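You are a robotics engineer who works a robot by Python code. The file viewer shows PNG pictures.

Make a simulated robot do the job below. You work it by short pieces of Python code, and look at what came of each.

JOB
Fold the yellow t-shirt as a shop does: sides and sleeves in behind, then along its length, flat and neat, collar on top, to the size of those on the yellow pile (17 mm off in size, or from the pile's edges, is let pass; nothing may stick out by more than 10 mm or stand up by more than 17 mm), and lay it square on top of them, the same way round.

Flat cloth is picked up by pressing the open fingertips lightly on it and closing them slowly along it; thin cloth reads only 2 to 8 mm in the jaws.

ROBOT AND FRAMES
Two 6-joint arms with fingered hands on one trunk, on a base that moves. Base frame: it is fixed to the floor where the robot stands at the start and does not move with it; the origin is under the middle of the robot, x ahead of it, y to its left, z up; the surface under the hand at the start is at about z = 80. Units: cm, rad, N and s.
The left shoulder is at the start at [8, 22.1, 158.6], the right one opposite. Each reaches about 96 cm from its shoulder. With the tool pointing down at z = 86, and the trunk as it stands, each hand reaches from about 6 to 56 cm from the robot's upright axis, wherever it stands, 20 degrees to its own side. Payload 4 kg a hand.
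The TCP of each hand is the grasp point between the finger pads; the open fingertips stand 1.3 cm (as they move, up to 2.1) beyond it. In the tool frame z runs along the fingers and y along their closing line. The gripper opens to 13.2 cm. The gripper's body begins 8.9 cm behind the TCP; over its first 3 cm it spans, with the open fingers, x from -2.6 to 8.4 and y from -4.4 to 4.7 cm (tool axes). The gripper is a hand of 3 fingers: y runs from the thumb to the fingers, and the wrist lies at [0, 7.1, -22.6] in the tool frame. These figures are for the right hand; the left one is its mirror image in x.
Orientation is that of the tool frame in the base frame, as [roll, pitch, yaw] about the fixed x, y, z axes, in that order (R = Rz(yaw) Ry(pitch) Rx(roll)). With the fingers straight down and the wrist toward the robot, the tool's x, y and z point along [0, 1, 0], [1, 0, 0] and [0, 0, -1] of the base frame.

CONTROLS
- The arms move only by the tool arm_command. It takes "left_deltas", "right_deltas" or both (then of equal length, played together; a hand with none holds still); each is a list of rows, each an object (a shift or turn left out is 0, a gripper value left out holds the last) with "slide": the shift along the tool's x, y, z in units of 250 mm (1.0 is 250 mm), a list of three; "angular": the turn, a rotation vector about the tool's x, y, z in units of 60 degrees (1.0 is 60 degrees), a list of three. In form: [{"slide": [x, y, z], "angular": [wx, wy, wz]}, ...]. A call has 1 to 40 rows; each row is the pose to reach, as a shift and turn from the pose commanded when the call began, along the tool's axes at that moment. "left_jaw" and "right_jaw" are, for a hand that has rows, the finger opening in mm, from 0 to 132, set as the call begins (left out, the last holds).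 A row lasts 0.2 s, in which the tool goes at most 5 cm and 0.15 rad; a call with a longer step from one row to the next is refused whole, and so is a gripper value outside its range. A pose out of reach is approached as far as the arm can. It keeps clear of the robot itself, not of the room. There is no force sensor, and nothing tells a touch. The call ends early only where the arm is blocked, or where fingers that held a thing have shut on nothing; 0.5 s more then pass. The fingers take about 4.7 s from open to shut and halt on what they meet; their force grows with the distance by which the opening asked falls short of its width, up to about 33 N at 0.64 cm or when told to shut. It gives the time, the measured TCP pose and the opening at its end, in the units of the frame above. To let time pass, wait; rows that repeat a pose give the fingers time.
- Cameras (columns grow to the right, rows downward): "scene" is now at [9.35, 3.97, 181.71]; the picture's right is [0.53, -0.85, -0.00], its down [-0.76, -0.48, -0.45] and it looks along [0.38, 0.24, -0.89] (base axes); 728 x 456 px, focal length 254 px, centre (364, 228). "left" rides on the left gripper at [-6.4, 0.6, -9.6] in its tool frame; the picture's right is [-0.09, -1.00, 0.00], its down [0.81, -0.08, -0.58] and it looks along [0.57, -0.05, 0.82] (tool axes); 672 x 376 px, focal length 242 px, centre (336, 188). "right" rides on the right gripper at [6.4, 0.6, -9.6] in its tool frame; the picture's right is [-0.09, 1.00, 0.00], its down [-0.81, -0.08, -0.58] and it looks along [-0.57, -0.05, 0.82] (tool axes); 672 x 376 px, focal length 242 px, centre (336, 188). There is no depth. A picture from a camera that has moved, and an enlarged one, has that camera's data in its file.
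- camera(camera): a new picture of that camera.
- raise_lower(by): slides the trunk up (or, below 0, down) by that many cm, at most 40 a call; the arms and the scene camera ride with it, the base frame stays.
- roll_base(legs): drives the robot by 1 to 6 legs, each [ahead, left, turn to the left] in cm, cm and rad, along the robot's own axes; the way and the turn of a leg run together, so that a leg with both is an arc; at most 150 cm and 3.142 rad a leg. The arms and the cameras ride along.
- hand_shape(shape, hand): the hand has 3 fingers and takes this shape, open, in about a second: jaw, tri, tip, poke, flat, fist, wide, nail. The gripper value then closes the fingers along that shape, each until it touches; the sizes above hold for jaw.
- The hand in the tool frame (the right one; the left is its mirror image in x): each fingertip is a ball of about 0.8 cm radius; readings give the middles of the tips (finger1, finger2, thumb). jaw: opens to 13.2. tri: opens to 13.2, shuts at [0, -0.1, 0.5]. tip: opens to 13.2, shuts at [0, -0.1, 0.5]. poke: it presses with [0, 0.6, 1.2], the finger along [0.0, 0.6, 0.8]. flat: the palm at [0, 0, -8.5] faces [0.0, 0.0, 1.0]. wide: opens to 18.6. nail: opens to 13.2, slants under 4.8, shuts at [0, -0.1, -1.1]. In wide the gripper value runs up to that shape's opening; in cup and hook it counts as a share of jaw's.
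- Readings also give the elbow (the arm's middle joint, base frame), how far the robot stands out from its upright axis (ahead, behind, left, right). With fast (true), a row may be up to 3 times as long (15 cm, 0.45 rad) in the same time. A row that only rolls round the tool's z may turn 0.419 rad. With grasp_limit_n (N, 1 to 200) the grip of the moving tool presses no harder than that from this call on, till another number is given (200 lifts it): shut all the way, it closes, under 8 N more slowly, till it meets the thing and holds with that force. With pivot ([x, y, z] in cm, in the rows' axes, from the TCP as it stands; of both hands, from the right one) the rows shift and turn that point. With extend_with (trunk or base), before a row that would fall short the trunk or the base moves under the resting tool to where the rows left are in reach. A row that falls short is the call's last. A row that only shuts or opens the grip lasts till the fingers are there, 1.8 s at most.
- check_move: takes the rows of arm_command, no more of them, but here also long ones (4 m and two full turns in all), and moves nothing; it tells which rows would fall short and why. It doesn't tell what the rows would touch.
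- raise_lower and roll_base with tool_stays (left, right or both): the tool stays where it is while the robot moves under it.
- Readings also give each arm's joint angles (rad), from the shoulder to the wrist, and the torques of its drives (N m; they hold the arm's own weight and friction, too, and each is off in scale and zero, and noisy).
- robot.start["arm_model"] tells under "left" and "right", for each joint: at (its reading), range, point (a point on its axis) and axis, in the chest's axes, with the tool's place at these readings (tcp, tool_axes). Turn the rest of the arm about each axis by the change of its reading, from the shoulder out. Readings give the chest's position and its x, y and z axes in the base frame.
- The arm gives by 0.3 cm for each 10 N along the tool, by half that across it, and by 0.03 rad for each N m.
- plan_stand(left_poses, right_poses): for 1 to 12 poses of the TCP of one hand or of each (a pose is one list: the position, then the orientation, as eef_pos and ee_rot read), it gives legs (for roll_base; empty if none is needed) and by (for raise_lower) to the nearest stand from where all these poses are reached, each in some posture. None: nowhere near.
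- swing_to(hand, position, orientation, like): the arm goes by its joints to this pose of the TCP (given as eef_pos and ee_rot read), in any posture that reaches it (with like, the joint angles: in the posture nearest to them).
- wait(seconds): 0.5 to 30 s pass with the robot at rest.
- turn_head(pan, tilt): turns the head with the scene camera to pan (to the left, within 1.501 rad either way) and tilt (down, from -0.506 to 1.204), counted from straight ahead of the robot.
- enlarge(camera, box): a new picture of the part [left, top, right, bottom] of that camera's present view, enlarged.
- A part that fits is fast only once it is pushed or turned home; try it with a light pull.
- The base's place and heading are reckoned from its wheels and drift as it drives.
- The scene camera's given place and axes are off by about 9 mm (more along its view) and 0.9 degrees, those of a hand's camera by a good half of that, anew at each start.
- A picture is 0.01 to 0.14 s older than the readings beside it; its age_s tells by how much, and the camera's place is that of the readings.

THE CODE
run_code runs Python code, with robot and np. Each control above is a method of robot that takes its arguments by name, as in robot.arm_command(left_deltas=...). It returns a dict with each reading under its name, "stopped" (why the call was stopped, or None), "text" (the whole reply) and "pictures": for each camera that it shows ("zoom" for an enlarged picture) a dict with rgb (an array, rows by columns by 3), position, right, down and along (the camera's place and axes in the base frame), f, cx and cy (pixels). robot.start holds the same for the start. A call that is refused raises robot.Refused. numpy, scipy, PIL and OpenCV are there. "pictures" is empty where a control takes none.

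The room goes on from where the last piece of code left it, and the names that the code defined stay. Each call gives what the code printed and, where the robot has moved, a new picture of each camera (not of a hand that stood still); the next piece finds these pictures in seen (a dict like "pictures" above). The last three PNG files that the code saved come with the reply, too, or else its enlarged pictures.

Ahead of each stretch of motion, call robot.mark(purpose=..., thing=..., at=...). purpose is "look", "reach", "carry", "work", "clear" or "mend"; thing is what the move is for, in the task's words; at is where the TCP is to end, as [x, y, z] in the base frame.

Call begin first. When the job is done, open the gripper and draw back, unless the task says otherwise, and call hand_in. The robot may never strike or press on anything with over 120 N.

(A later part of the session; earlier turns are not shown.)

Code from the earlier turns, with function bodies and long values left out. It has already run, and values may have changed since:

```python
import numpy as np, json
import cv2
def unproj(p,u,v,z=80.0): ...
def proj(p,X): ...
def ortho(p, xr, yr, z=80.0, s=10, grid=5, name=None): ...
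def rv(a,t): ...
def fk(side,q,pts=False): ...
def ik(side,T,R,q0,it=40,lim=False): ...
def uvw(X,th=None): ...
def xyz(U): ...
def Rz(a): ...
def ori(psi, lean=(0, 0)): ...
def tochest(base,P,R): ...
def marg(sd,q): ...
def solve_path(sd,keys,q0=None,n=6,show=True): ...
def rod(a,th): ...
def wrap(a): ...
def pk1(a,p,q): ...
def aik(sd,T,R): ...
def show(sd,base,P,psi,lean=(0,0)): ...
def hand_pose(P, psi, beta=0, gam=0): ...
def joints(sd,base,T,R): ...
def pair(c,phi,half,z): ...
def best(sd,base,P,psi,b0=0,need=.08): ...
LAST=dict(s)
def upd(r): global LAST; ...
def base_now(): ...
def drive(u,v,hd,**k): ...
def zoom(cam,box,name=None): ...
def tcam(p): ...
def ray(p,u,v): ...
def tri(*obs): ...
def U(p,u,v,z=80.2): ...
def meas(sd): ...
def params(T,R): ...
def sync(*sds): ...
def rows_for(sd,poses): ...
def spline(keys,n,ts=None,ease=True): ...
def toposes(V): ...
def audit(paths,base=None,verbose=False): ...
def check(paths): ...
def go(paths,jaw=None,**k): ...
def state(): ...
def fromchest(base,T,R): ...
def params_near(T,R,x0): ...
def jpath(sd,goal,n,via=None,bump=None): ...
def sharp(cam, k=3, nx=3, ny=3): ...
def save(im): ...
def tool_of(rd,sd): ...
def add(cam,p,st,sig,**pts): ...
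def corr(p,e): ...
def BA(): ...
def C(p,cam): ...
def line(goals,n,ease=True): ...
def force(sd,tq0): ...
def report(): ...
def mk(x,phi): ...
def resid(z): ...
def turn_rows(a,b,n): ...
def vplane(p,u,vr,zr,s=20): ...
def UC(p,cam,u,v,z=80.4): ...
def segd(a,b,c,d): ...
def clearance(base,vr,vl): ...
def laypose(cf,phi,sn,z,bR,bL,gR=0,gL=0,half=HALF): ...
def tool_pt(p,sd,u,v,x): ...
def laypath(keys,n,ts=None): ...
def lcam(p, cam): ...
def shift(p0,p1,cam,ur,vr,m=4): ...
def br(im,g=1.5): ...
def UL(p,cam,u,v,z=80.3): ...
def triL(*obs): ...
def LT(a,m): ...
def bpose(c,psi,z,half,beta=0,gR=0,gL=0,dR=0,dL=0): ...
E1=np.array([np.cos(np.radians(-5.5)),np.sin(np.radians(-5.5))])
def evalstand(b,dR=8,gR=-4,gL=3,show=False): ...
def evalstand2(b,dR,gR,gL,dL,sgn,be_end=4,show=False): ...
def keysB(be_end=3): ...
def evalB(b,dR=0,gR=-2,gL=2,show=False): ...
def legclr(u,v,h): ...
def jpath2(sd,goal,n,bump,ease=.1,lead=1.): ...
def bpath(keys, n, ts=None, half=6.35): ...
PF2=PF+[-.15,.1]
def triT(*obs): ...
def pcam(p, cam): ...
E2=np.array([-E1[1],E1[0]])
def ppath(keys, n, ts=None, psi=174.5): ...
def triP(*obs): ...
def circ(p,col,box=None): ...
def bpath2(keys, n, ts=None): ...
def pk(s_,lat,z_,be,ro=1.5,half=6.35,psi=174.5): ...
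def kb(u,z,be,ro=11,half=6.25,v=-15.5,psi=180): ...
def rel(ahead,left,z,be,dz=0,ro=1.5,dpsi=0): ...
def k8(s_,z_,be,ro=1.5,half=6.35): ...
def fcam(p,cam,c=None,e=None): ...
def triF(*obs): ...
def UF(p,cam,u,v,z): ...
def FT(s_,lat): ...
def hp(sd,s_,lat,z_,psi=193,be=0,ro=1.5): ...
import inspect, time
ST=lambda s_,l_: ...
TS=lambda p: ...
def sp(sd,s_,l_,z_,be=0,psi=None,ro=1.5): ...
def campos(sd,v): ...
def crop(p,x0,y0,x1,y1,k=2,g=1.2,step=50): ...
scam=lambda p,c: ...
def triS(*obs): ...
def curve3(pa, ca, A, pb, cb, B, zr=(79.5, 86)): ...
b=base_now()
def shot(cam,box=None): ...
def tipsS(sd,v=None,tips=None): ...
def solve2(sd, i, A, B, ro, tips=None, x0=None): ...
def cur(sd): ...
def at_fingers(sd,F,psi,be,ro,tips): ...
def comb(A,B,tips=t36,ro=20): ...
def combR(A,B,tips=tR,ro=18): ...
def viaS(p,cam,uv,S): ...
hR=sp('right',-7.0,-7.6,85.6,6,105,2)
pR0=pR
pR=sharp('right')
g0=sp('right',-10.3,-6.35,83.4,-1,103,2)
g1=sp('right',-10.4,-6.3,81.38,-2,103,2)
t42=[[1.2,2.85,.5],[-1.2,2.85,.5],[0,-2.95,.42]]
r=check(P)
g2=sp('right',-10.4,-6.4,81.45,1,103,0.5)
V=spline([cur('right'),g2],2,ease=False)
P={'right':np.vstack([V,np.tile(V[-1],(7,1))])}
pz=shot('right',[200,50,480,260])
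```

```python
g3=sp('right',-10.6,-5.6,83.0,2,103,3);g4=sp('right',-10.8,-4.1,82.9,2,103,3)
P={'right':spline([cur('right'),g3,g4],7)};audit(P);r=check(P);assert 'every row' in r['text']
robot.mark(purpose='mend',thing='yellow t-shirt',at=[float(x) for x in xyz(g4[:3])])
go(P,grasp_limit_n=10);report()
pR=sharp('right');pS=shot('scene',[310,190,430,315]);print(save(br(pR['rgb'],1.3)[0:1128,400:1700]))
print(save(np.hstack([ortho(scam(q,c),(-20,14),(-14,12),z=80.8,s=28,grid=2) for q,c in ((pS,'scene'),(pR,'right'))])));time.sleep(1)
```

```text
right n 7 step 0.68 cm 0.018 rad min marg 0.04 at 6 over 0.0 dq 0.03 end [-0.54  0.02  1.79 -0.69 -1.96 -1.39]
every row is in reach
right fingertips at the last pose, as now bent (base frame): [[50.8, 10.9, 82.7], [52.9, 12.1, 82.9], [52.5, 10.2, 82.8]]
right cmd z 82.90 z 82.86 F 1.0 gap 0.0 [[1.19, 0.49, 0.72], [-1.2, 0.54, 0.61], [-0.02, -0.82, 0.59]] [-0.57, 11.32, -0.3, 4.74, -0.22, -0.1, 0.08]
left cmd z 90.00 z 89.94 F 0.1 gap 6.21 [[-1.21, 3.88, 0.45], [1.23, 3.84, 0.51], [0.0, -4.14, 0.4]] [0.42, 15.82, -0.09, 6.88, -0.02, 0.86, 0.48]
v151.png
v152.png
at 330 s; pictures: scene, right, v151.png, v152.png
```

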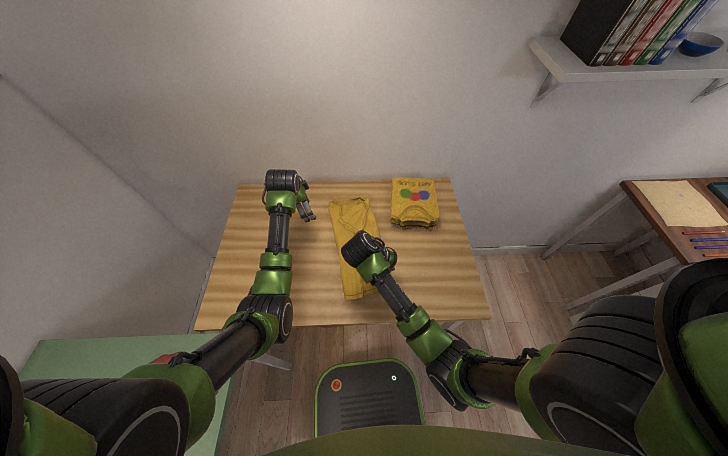

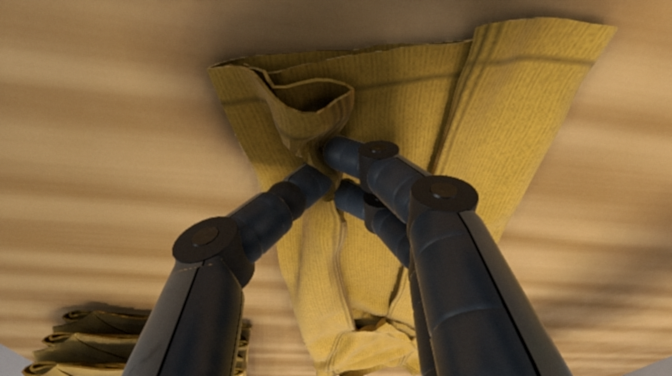

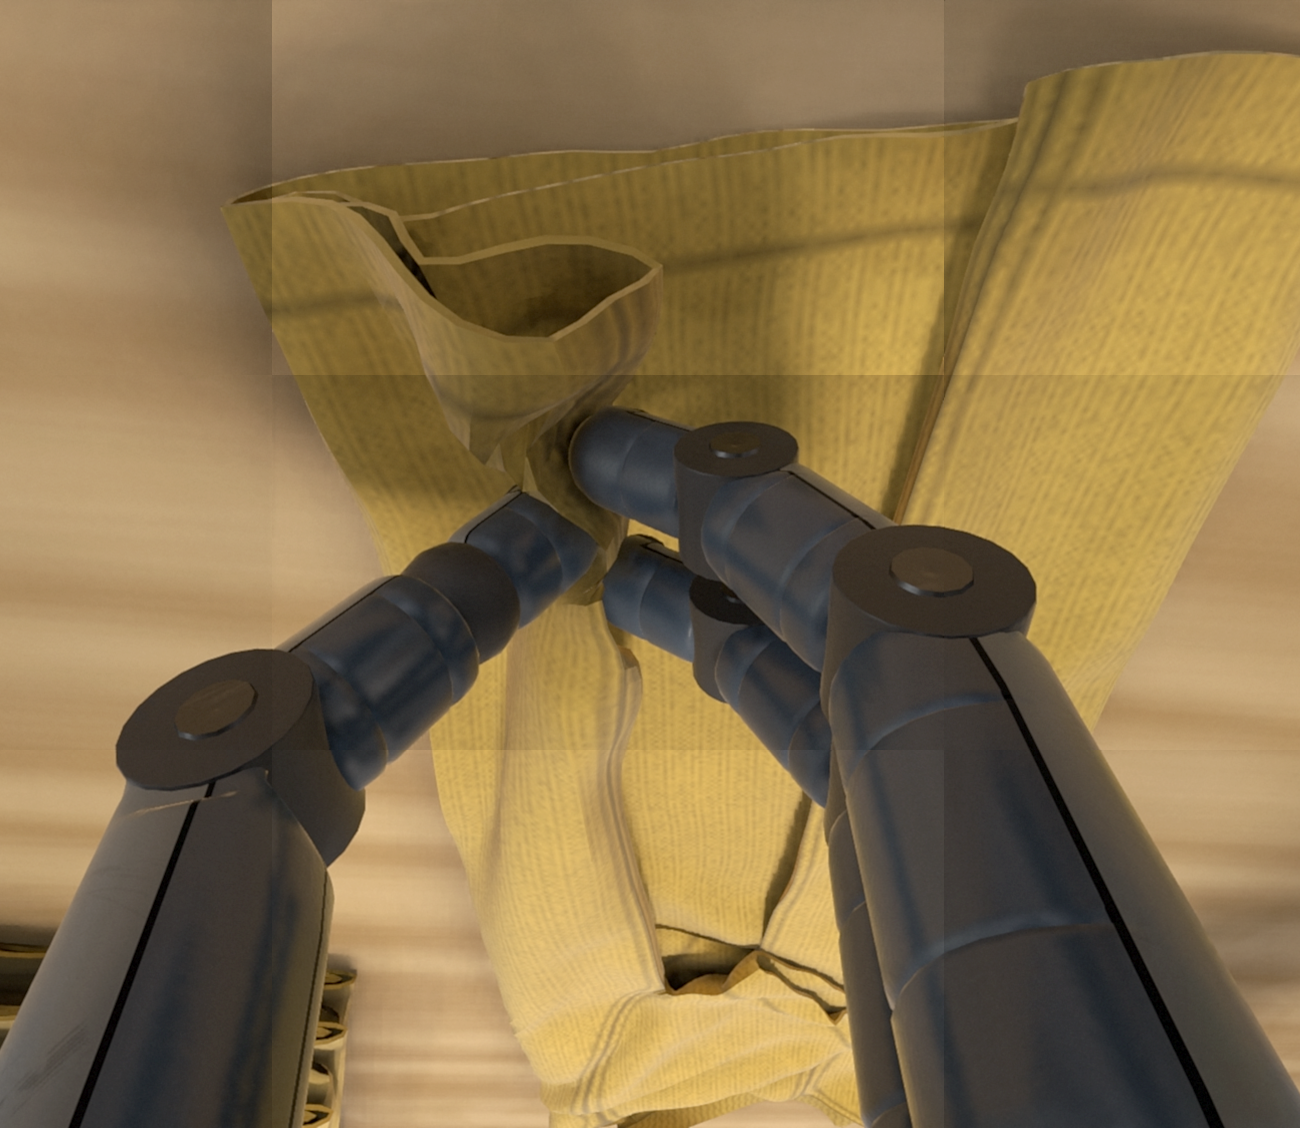

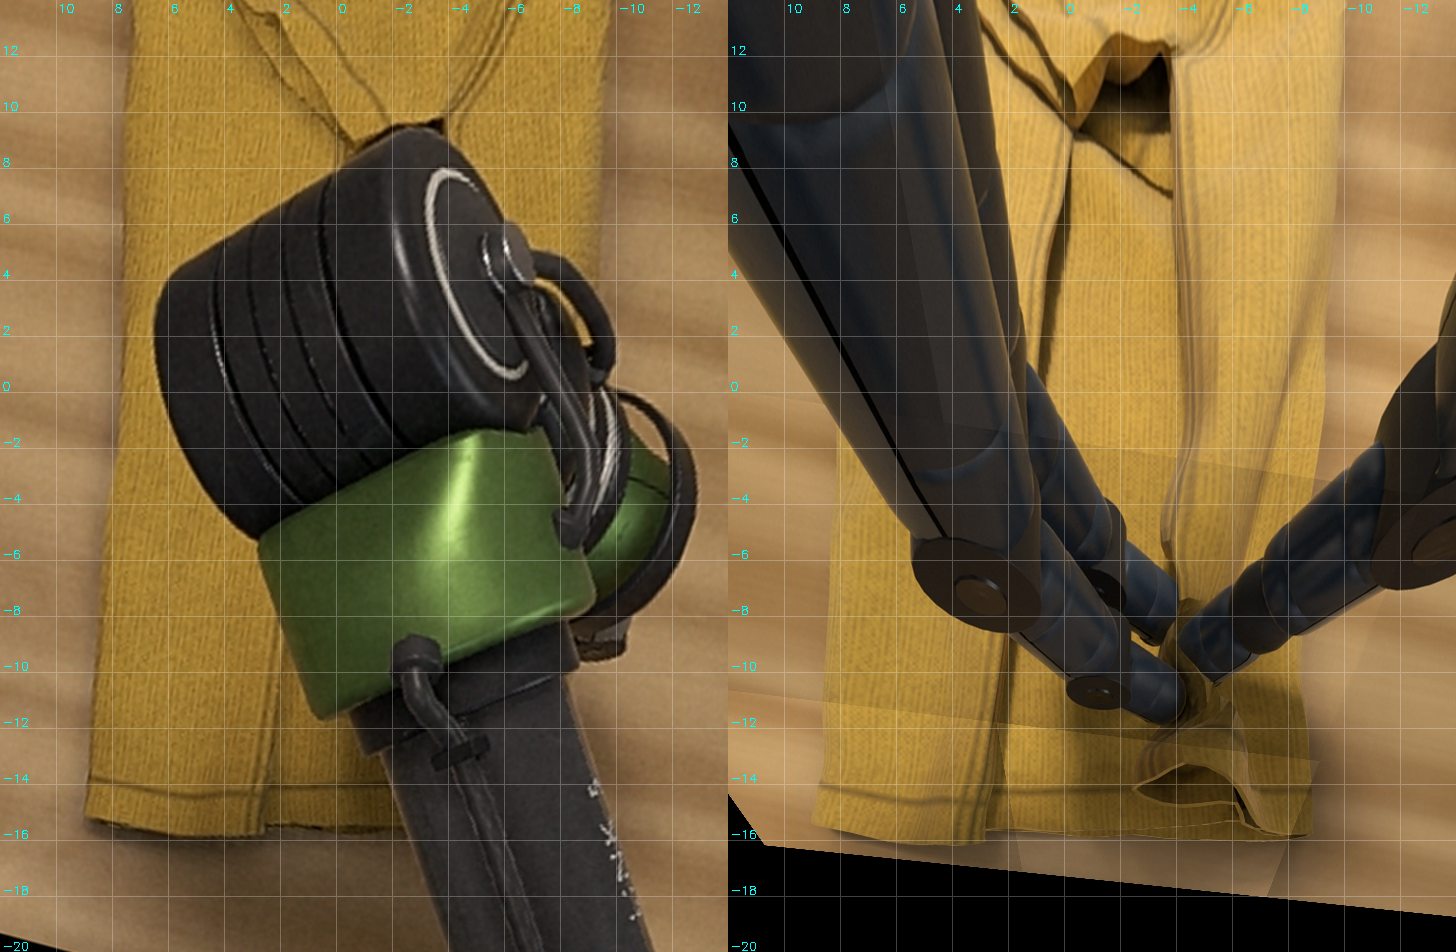

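```python
ks=[sp('right',-10.9,-3.6,82.15,2,103,3),sp('right',-10.9,-2.2,82.0,2,103,3),sp('right',-10.9,-0.6,82.1,2,103,4),sp('right',-10.9,0.8,82.6,3,104,5),sp('right',-10,0.5,85.5,5,112,7),sp('right',-3,-8,90,3,140,4),sp('right',8,-15,92,0,165,2)]
P={'right':spline([cur('right')]+ks,26,[0,.08,.2,.31,.41,.53,.77,1],ease=False)};audit(P);r=check(P);assert 'every row' in r['text']
cl=[float(clearance(b,x,cur('left'))[0]) for x in P['right']];print(min(cl));assert min(cl)>12
robot.mark(purpose='mend',thing='yellow t-shirt',at=[float(x) for x in xyz(ks[-1][:3])])
go(P,jaw=32)
pL=sharp('left');pR=sharp('right');pS=shot('scene',[310,190,430,315])
print(save(np.vstack([br(pR['rgb'],1.3)[0:1000,516:2016],br(pL['rgb'],1.3)[300:1128,0:1500]])))
print(save(np.hstack([ortho(scam(pS,'scene'),(-20,30),(-16,16),z=81,s=22,grid=2),cv2.resize(br(pS['rgb'],1.4),(1756,1100))[:,400:1400]])));time.sleep(1)
```

```text
right n 26 step 2.41 cm 0.088 rad min marg 0.02 at 9 over 0.0 dq 0.13 end [-0.16  0.35  1.63 -0.29 -1.34 -2.66]
every row is in reach
right fingertips at the last pose, as now bent (base frame): [[73.3, 8.8, 91.8], [73.3, 11.2, 91.9], [74.6, 10.0, 91.9]]
16.9
v153.png
v154.png
at 336 s; pictures: scene, right, v153.png, v154.png
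```

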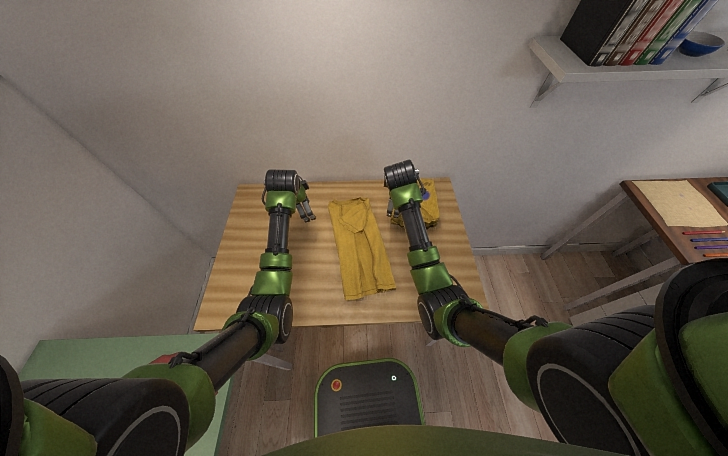

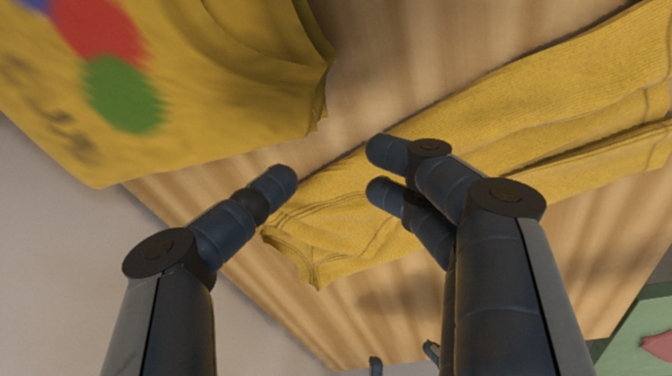

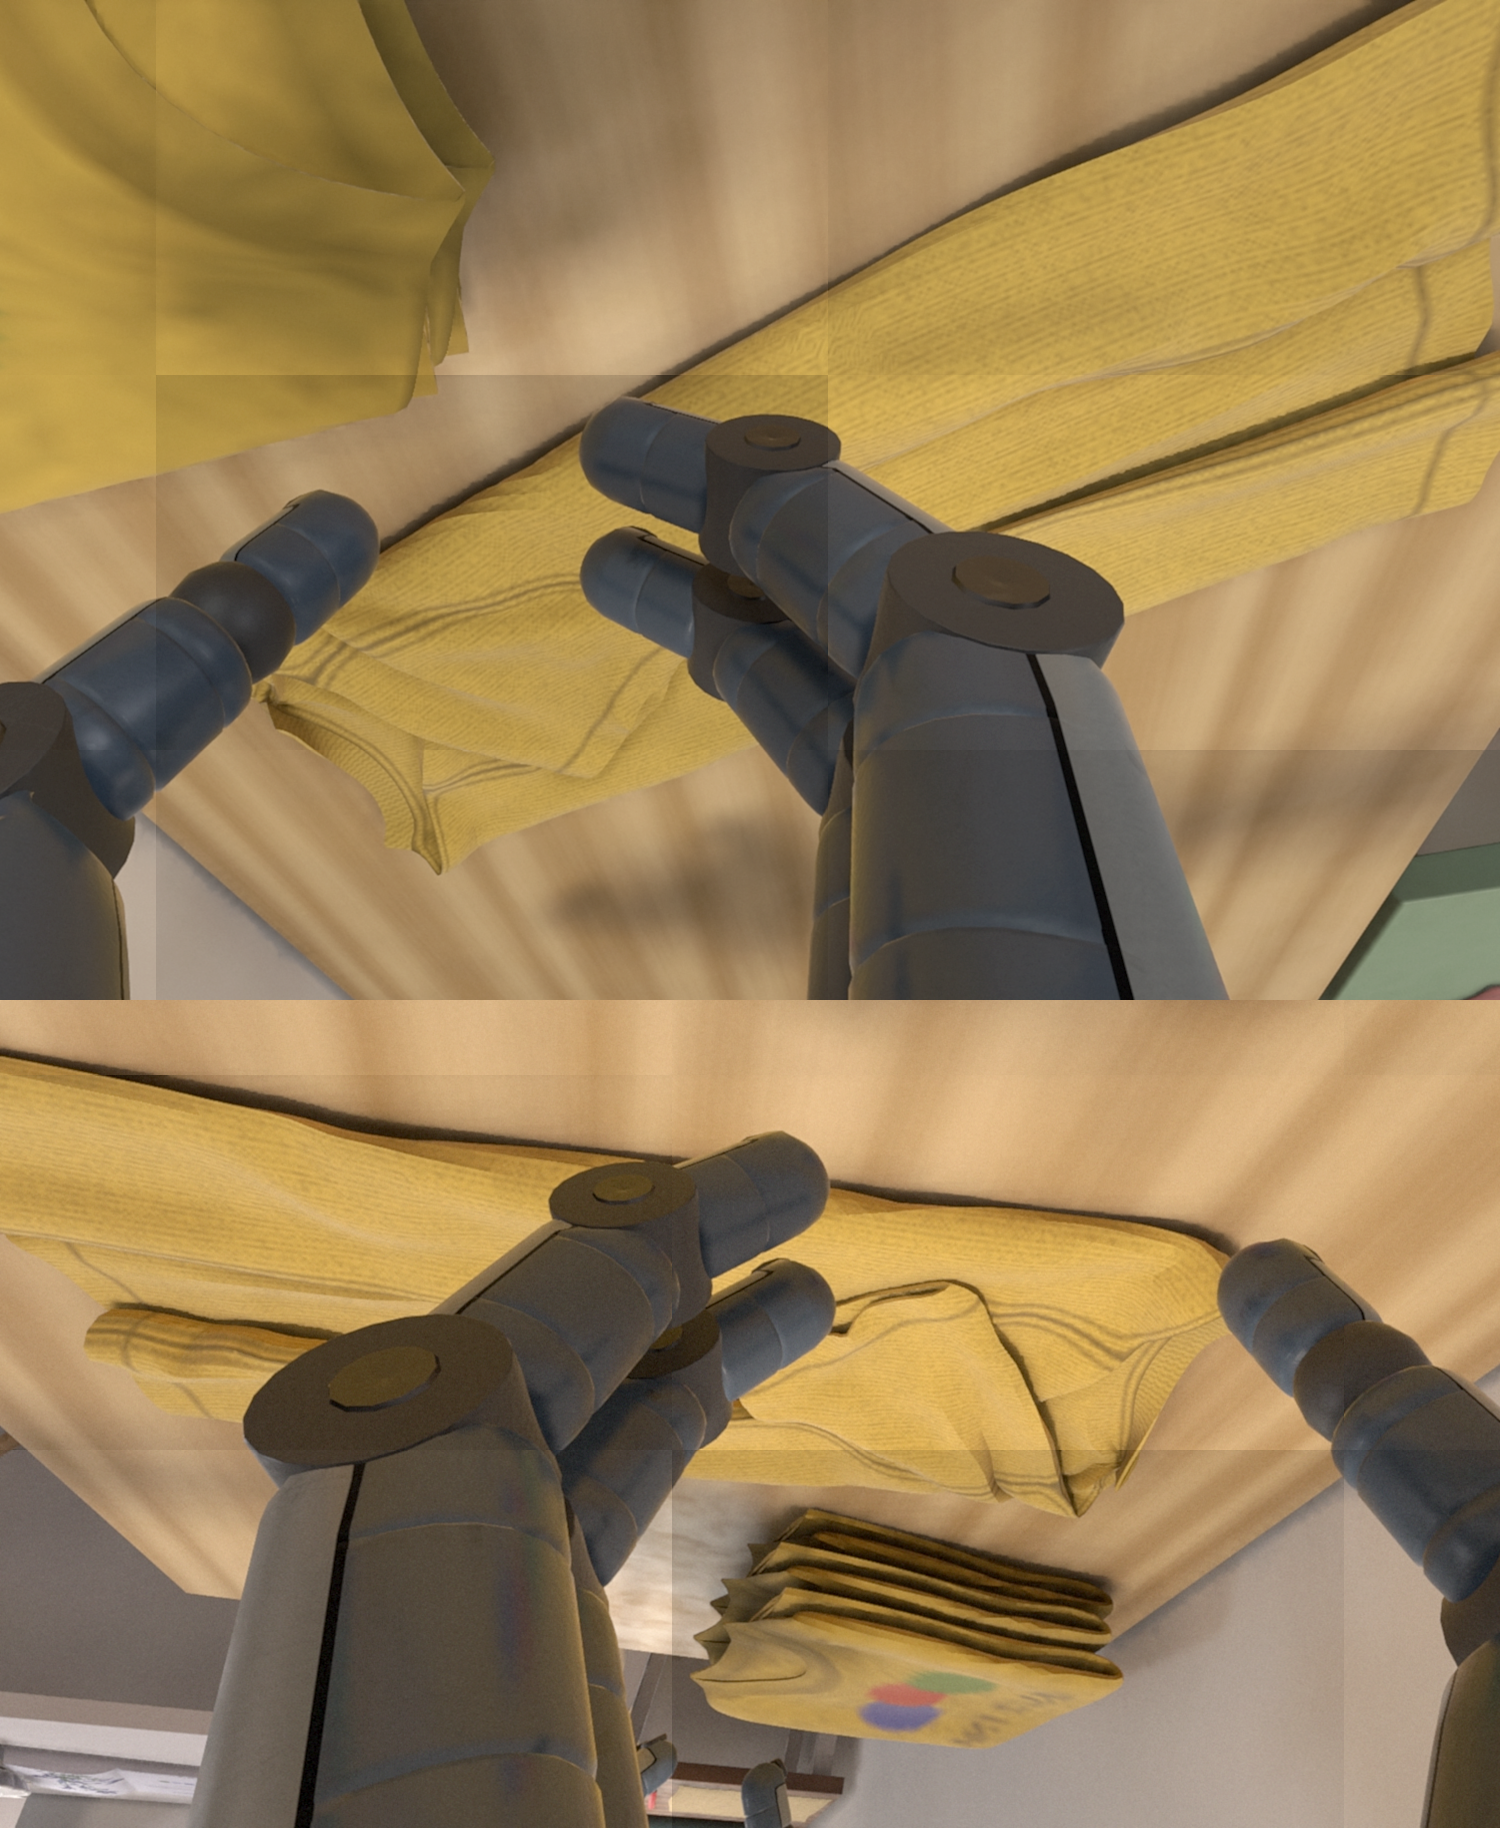

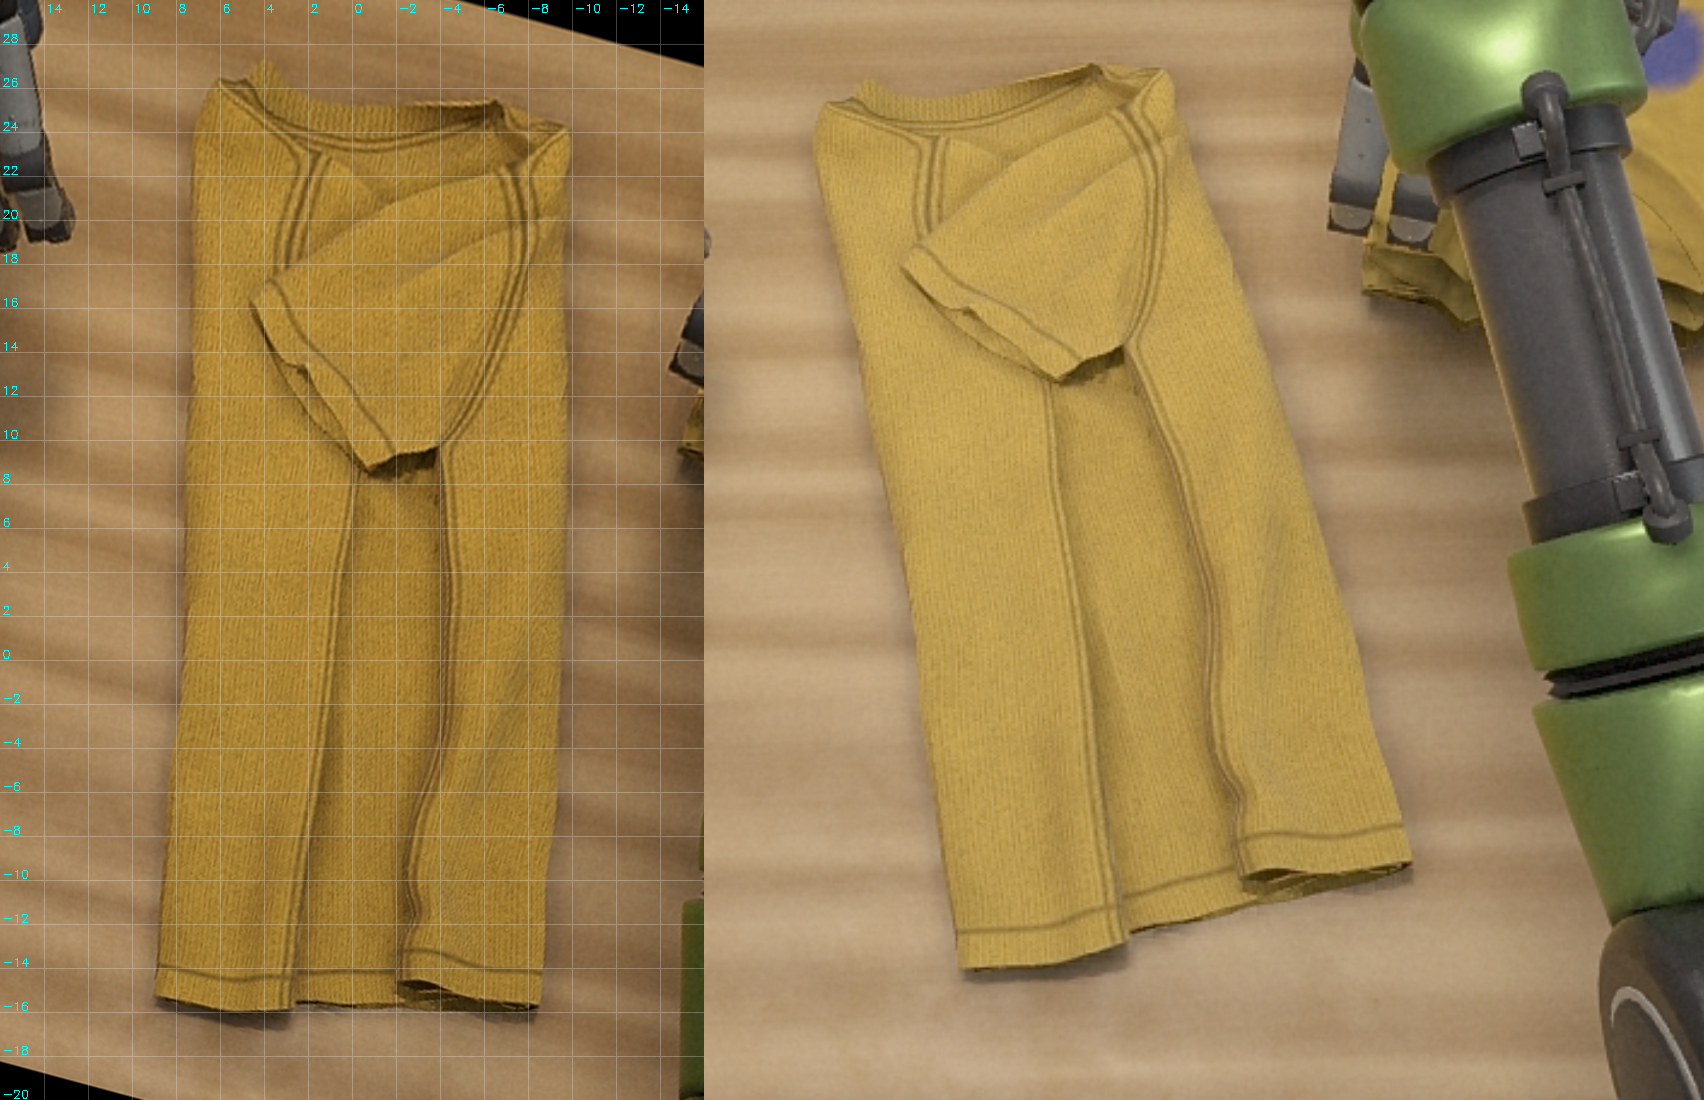

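```python
def feas(bb,L):
    o=[]
    for vl,vr_ in L:
        c,m=clearance(bb,vr_,vl);o.append('%.0f|R%.2f,%.1f|L%.2f,%.1f'%(c,*m))
    return o
def pair(s_,z_,be,psi=192,ro=3,dR=-4): return (sp('left',s_+.5,4.9,z_,be,psi,ro),sp('right',s_-.5,-7.4,z_,be,psi+dR,ro))
for bb in [(20,-7,-7,138.9),(18,-5,-5,138.9),(18,-7,-7,138.9),(17,-2,0,138.9)]:
    print(bb);print('  ',feas(bb,[pair(23,81.3,0),pair(23,81.3,15),pair(15,88,0),pair(0,88,-15),pair(-10,86,-25),pair(-15,82.5,-30),pair(-19,85,-30)]))
    e=bpose(PF2-1.5*E1-.3*E2,174.5,87.3,6.35,0,-1.5,1.5,-4);f=bpose(PF2+1*E1-.3*E2,174.5,88.5,6.35,0,-1.5,1.5,-4);g=bpose(PF2-28*E1-.3*E2,174.5,88.5,6.35,0,-1.5,1.5,-4)
    print('  ',feas(bb,[pair(3,81.5,0),(g['left'],g['right']),(e['left'],e['right']),(f['left'],f['right'])]))
```

```text
(20, -7, -7, 138.9)
   ['14|R0.40,0.0|L0.11,0.0', '15|R0.18,3.6|L0.08,0.0', '14|R0.31,0.0|L0.13,0.0', '13|R0.52,0.0|L0.27,0.0', '13|R0.48,0.0|L0.28,0.0', '13|R0.50,0.0|L0.27,0.0', '13|R0.32,0.0|L-0.04,0.0']
   ['14|R0.41,0.0|L0.29,0.0', '13|R0.22,0.0|L0.41,0.0', '13|R0.15,0.0|L0.29,0.0', '13|R0.15,0.0|L0.28,0.0']
(18, -5, -5, 138.9)
   ['14|R0.34,0.0|L0.17,0.0', '15|R0.18,3.8|L0.13,0.0', '14|R0.26,0.0|L0.19,0.0', '13|R0.45,0.0|L0.33,0.0', '13|R0.46,0.0|L0.32,0.0', '13|R0.53,0.0|L0.45,0.0', '13|R0.42,0.0|L0.16,0.0']
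   ['14|R0.35,0.0|L0.36,0.0', '13|R0.16,0.0|L0.42,0.0', '13|R0.11,0.0|L0.36,0.0', '14|R0.12,0.0|L0.18,0.8']
(18, -7, -7, 138.9)
   ['14|R0.18,0.5|L0.12,0.0', '16|R0.18,5.3|L0.08,0.0', '14|R0.29,0.0|L0.13,0.0', '13|R0.49,0.0|L0.30,0.0', '13|R0.50,0.0|L0.29,0.0', '13|R0.57,0.0|L0.43,0.0', '13|R0.42,0.0|L0.10,0.0']
   ['14|R0.39,0.0|L0.28,0.0', '13|R0.21,0.0|L0.39,0.0', '13|R0.16,0.0|L0.29,0.0', '13|R0.17,0.0|L0.30,0.0']
(17, -2, 0, 138.9)
   ['14|R0.24,0.0|L0.27,0.0', '14|R0.18,1.7|L0.20,0.0', '14|R0.19,0.0|L0.27,0.0', '13|R0.38,0.0|L0.42,0.0', '13|R0.40,0.0|L0.39,0.0', '13|R0.48,0.0|L0.52,0.0', '13|R0.38,0.0|L0.32,0.0']
   ['14|R0.28,0.0|L0.45,0.0', '13|R0.06,0.0|L0.46,0.0', '14|R0.04,0.0|L0.18,3.1', '15|R0.04,0.0|L0.18,4.8']
at 336 s; pictures: none, as the robot has not moved
```

```python
p=shot('scene');save(cv2.resize(br(p['rgb'],1.1),None,fx=2,fy=2,interpolation=cv2.INTER_CUBIC))
pR=sharp('right');save(cv2.resize(br(pR['rgb'],1.2),None,fx=.75,fy=.75,interpolation=cv2.INTER_AREA))
print(base_now(),cur('left'),cur('right'))
```

```text
(np.float64(9.328004180718768), np.float64(2.4522108401385876), np.float64(4.1252961249419275), 138.91) [  76.1    21.81   90.   -165.     -0.     10.  ] [  74.02   -8.48   92.   -195.      0.     -2.  ]
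at 336 s; pictures: v155.png, v156.png
```

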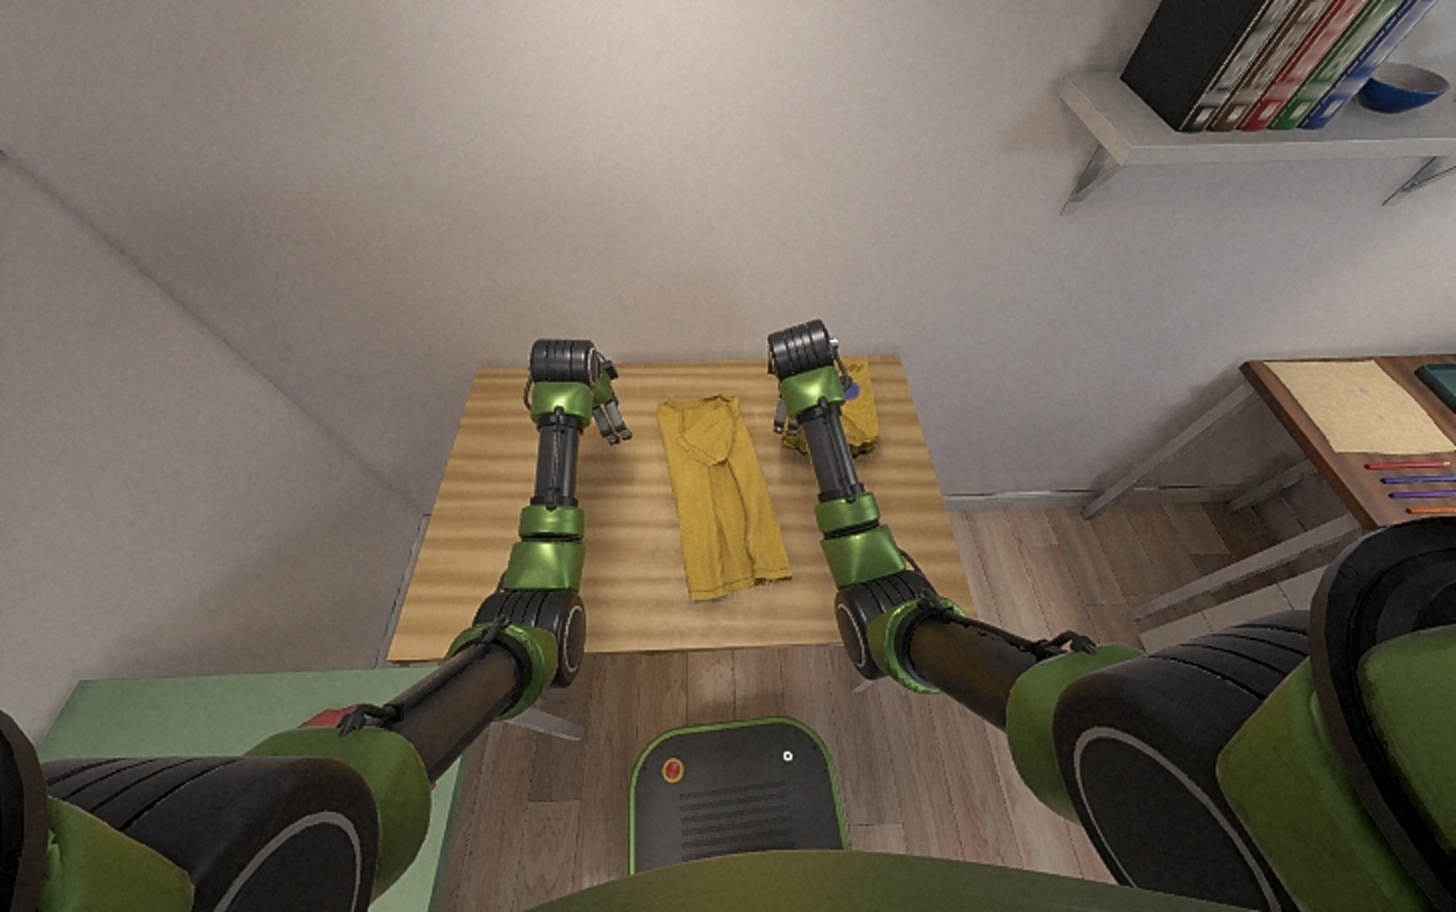

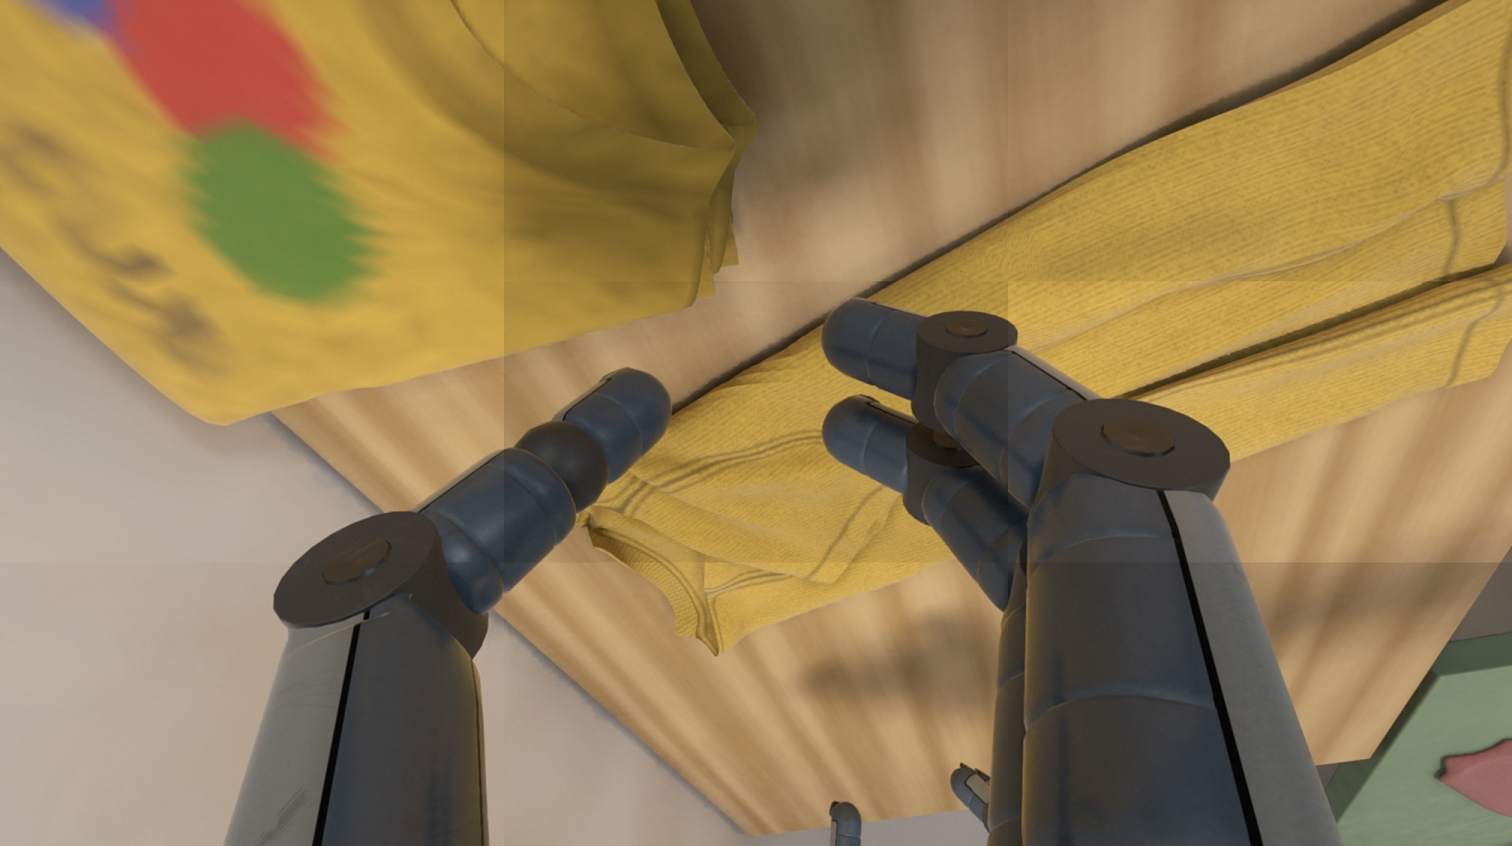

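```python
pS=shot('scene',[310,190,430,315]);pS0=pS
a=ortho(scam(pS,'scene'),(-20,30),(-16,16),z=81,s=20,grid=2)
z=shot('scene',[322,190,382,240])
zz=cv2.resize(br(z['rgb'],1.1),None,fx=1000/z['rgb'].shape[0],fy=1000/z['rgb'].shape[0],interpolation=cv2.INTER_CUBIC)
save(np.hstack([br(a,1.1),zz]))
pL=sharp('left');save(cv2.resize(br(pL['rgb'],1.2),None,fx=.75,fy=.75,interpolation=cv2.INTER_AREA))
```

```text
at 336 s; pictures: v158.png
```

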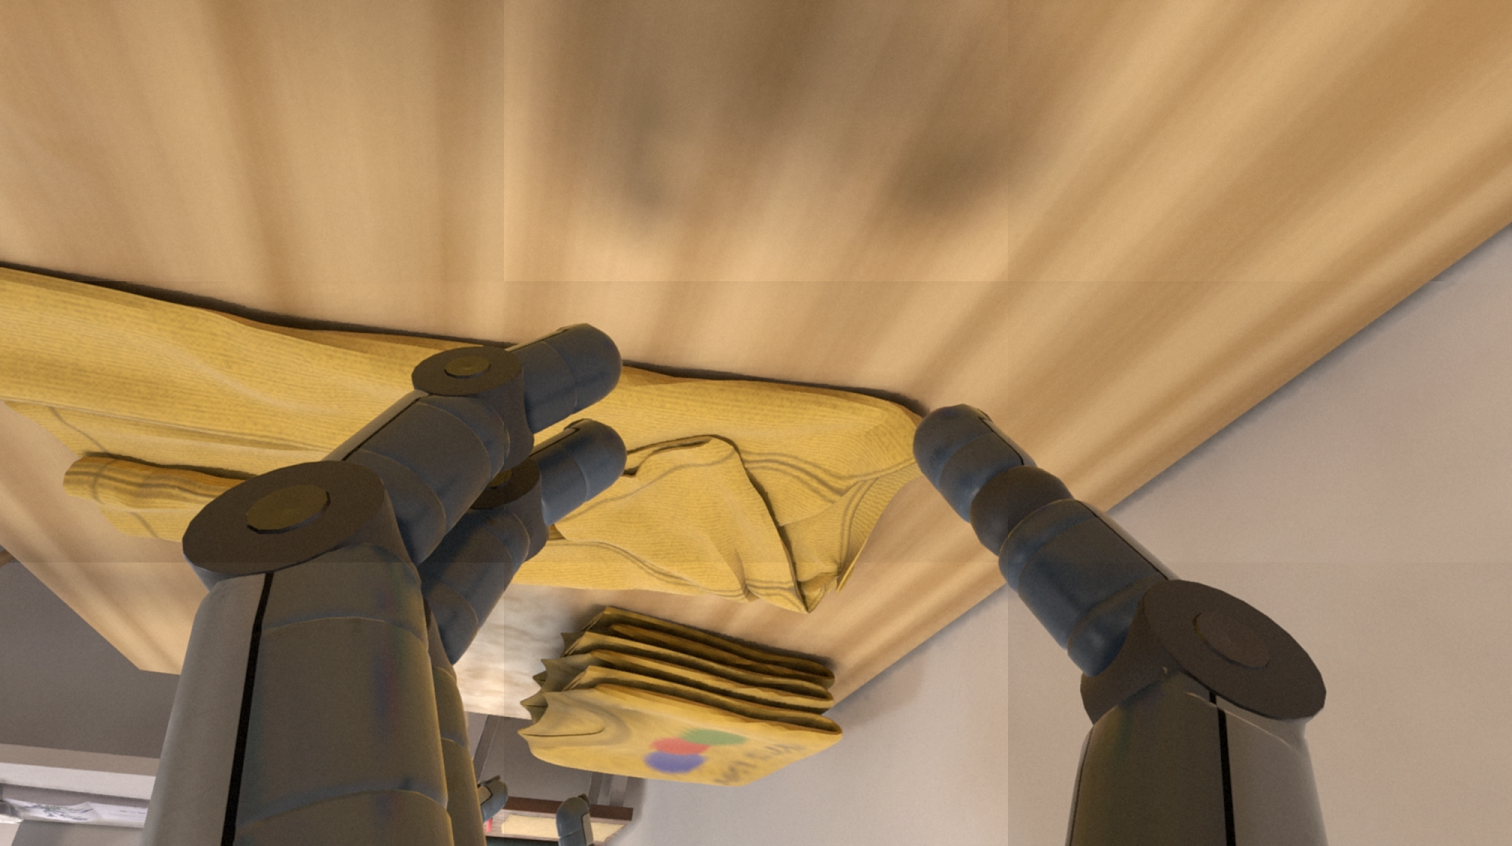

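View /workdir/runs/start0/v157.png

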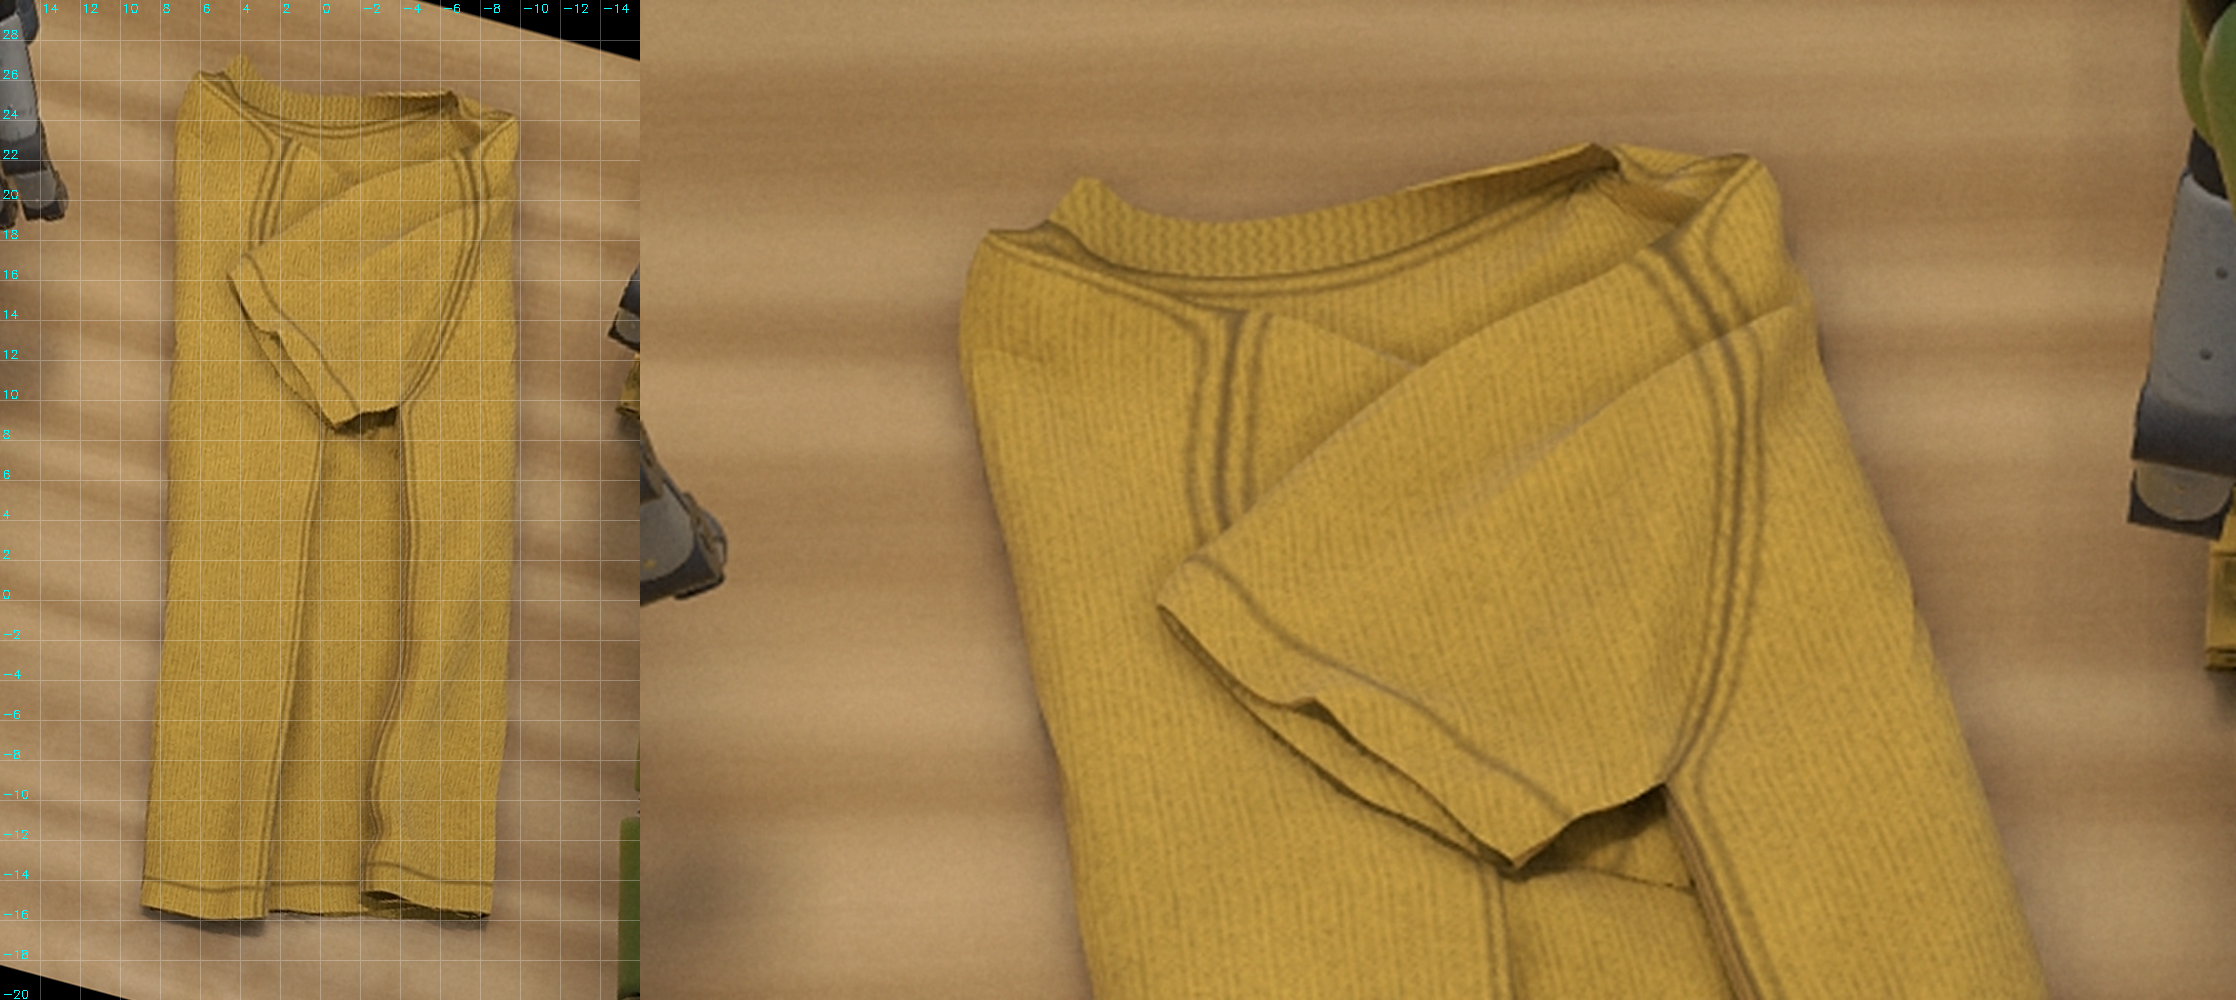

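```python
b0=np.array(base_now());b1=np.array([20,-7,-7,138.9])
for t in np.linspace(0,1,5):
    bb=tuple(b0+(b1-b0)*t);print(t,feas(bb,[(cur('left'),cur('right'))]))
for bb in [(20,-7,-7,138.9),(21,-6,-7,138.9),(22,-6,-7,138.9),(19,-6,-6,138.9),(20,-7,-7,136),(20,-7,-7,142)]:
    print(bb,feas(bb,[pair(24,81.2,0),pair(24,85,0),pair(24,81.2,8),pair(24,81.2,15),pair(12,88,-25),pair(-15,83.5,-30),pair(-15,83.5,-45),pair(-19,83.5,-45),pair(-19,83,-30),pair(-19,83,-10),pair(-12,82,0),pair(3,81.5,0)]))
print({k:v for k,v in LAST.items() if 'stand' in k or 'out' in k})
```

```text
0.0 ['31|R0.34,0.0|L0.22,0.0']
0.25 ['31|R0.39,0.0|L0.16,0.0']
0.5 ['31|R0.45,0.0|L0.10,0.0']
0.75 ['31|R0.50,0.0|L0.03,0.0']
1.0 ['30|R0.55,0.0|L-0.06,0.0']
(20, -7, -7, 138.9) ['14|R0.40,0.0|L0.11,0.0', '14|R0.35,0.0|L0.10,0.0', '14|R0.18,2.2|L0.09,0.0', '15|R0.18,4.6|L0.07,0.0', '13|R0.57,0.0|L0.40,0.0', '13|R0.50,0.0|L0.26,0.0', '13|R0.33,0.0|L-0.05,0.0', '13|R0.12,0.0|L-0.27,0.0', '13|R0.32,0.0|L-0.02,0.0', '13|R0.41,0.0|L0.26,0.0', '14|R0.56,0.0|L0.29,0.0', '14|R0.41,0.0|L0.29,0.0']
(21, -6, -7, 138.9) ['14|R0.38,0.0|L0.13,0.0', '14|R0.32,0.0|L0.12,0.0', '14|R0.18,1.0|L0.11,0.0', '15|R0.18,3.4|L0.09,0.0', '13|R0.56,0.0|L0.46,0.0', '13|R0.47,0.0|L0.18,0.0', '13|R0.28,0.0|L-0.10,0.0', '13|R0.06,0.0|L-0.29,0.0', '13|R0.27,0.0|L-0.07,0.0', '13|R0.38,0.0|L0.27,0.0', '14|R0.52,0.0|L0.28,0.0', '14|R0.40,0.0|L0.34,0.0']
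(22, -6, -7, 138.9) ['14|R0.37,0.0|L0.13,0.0', '14|R0.32,0.0|L0.12,0.0', '14|R0.26,0.2|L0.11,0.0', '14|R0.18,2.6|L0.09,0.0', '13|R0.57,0.0|L0.45,0.0', '13|R0.42,0.0|L0.11,0.0', '13|R0.23,0.0|L-0.16,0.0', '13|R0.00,0.0|L-0.34,0.0', '13|R0.21,0.0|L-0.13,0.0', '13|R0.38,0.0|L0.27,0.0', '14|R0.51,0.0|L0.27,0.0', '14|R0.42,0.0|L0.35,0.0']
(19, -6, -6, 138.9) ['14|R0.39,0.0|L0.14,0.0', '14|R0.32,0.0|L0.13,0.0', '14|R0.18,2.2|L0.11,0.0', '15|R0.18,4.6|L0.10,0.0', '13|R0.54,0.0|L0.44,0.0', '13|R0.51,0.0|L0.36,0.0', '13|R0.39,0.0|L0.07,0.0', '13|R0.17,0.0|L-0.16,0.0', '13|R0.38,0.0|L0.09,0.0', '13|R0.40,0.0|L0.27,0.0', '14|R0.55,0.0|L0.31,0.0', '14|R0.38,0.0|L0.33,0.0']
(20, -7, -7, 136) ['14|R0.36,0.0|L0.10,0.0', '14|R0.32,0.0|L0.09,0.0', '14|R0.18,0.9|L0.08,0.0', '15|R0.18,3.3|L0.07,0.0', '13|R0.51,0.0|L0.35,0.0', '13|R0.44,0.0|L0.23,0.0', '13|R0.33,0.0|L-0.07,0.0', '13|R0.12,0.0|L-0.29,0.0', '13|R0.32,0.0|L-0.05,0.0', '13|R0.33,0.0|L0.17,0.0', '14|R0.48,0.0|L0.20,0.0', '14|R0.38,0.0|L0.27,0.0']
(20, -7, -7, 142) ['14|R0.18,1.4|L0.12,0.0', '14|R0.41,0.0|L0.11,0.0', '15|R0.18,3.7|L0.09,0.0', '16|R0.18,6.0|L0.08,0.0', '13|R0.65,0.0|L0.47,0.0', '13|R0.50,0.0|L0.29,0.0', '13|R0.33,0.0|L-0.03,0.0', '13|R0.12,0.0|L-0.24,0.0', '13|R0.32,0.0|L0.01,0.0', '13|R0.50,0.0|L0.35,0.0', '14|R0.64,0.0|L0.38,0.0', '14|R0.44,0.0|L0.32,0.0']
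{"right joints allow a turn about the tool's z of": [1.396, -0.175], 'stands out': [75.0, 29.0, 30.0, 30.0]}
at 336 s; pictures: none, as the robot has not moved
```

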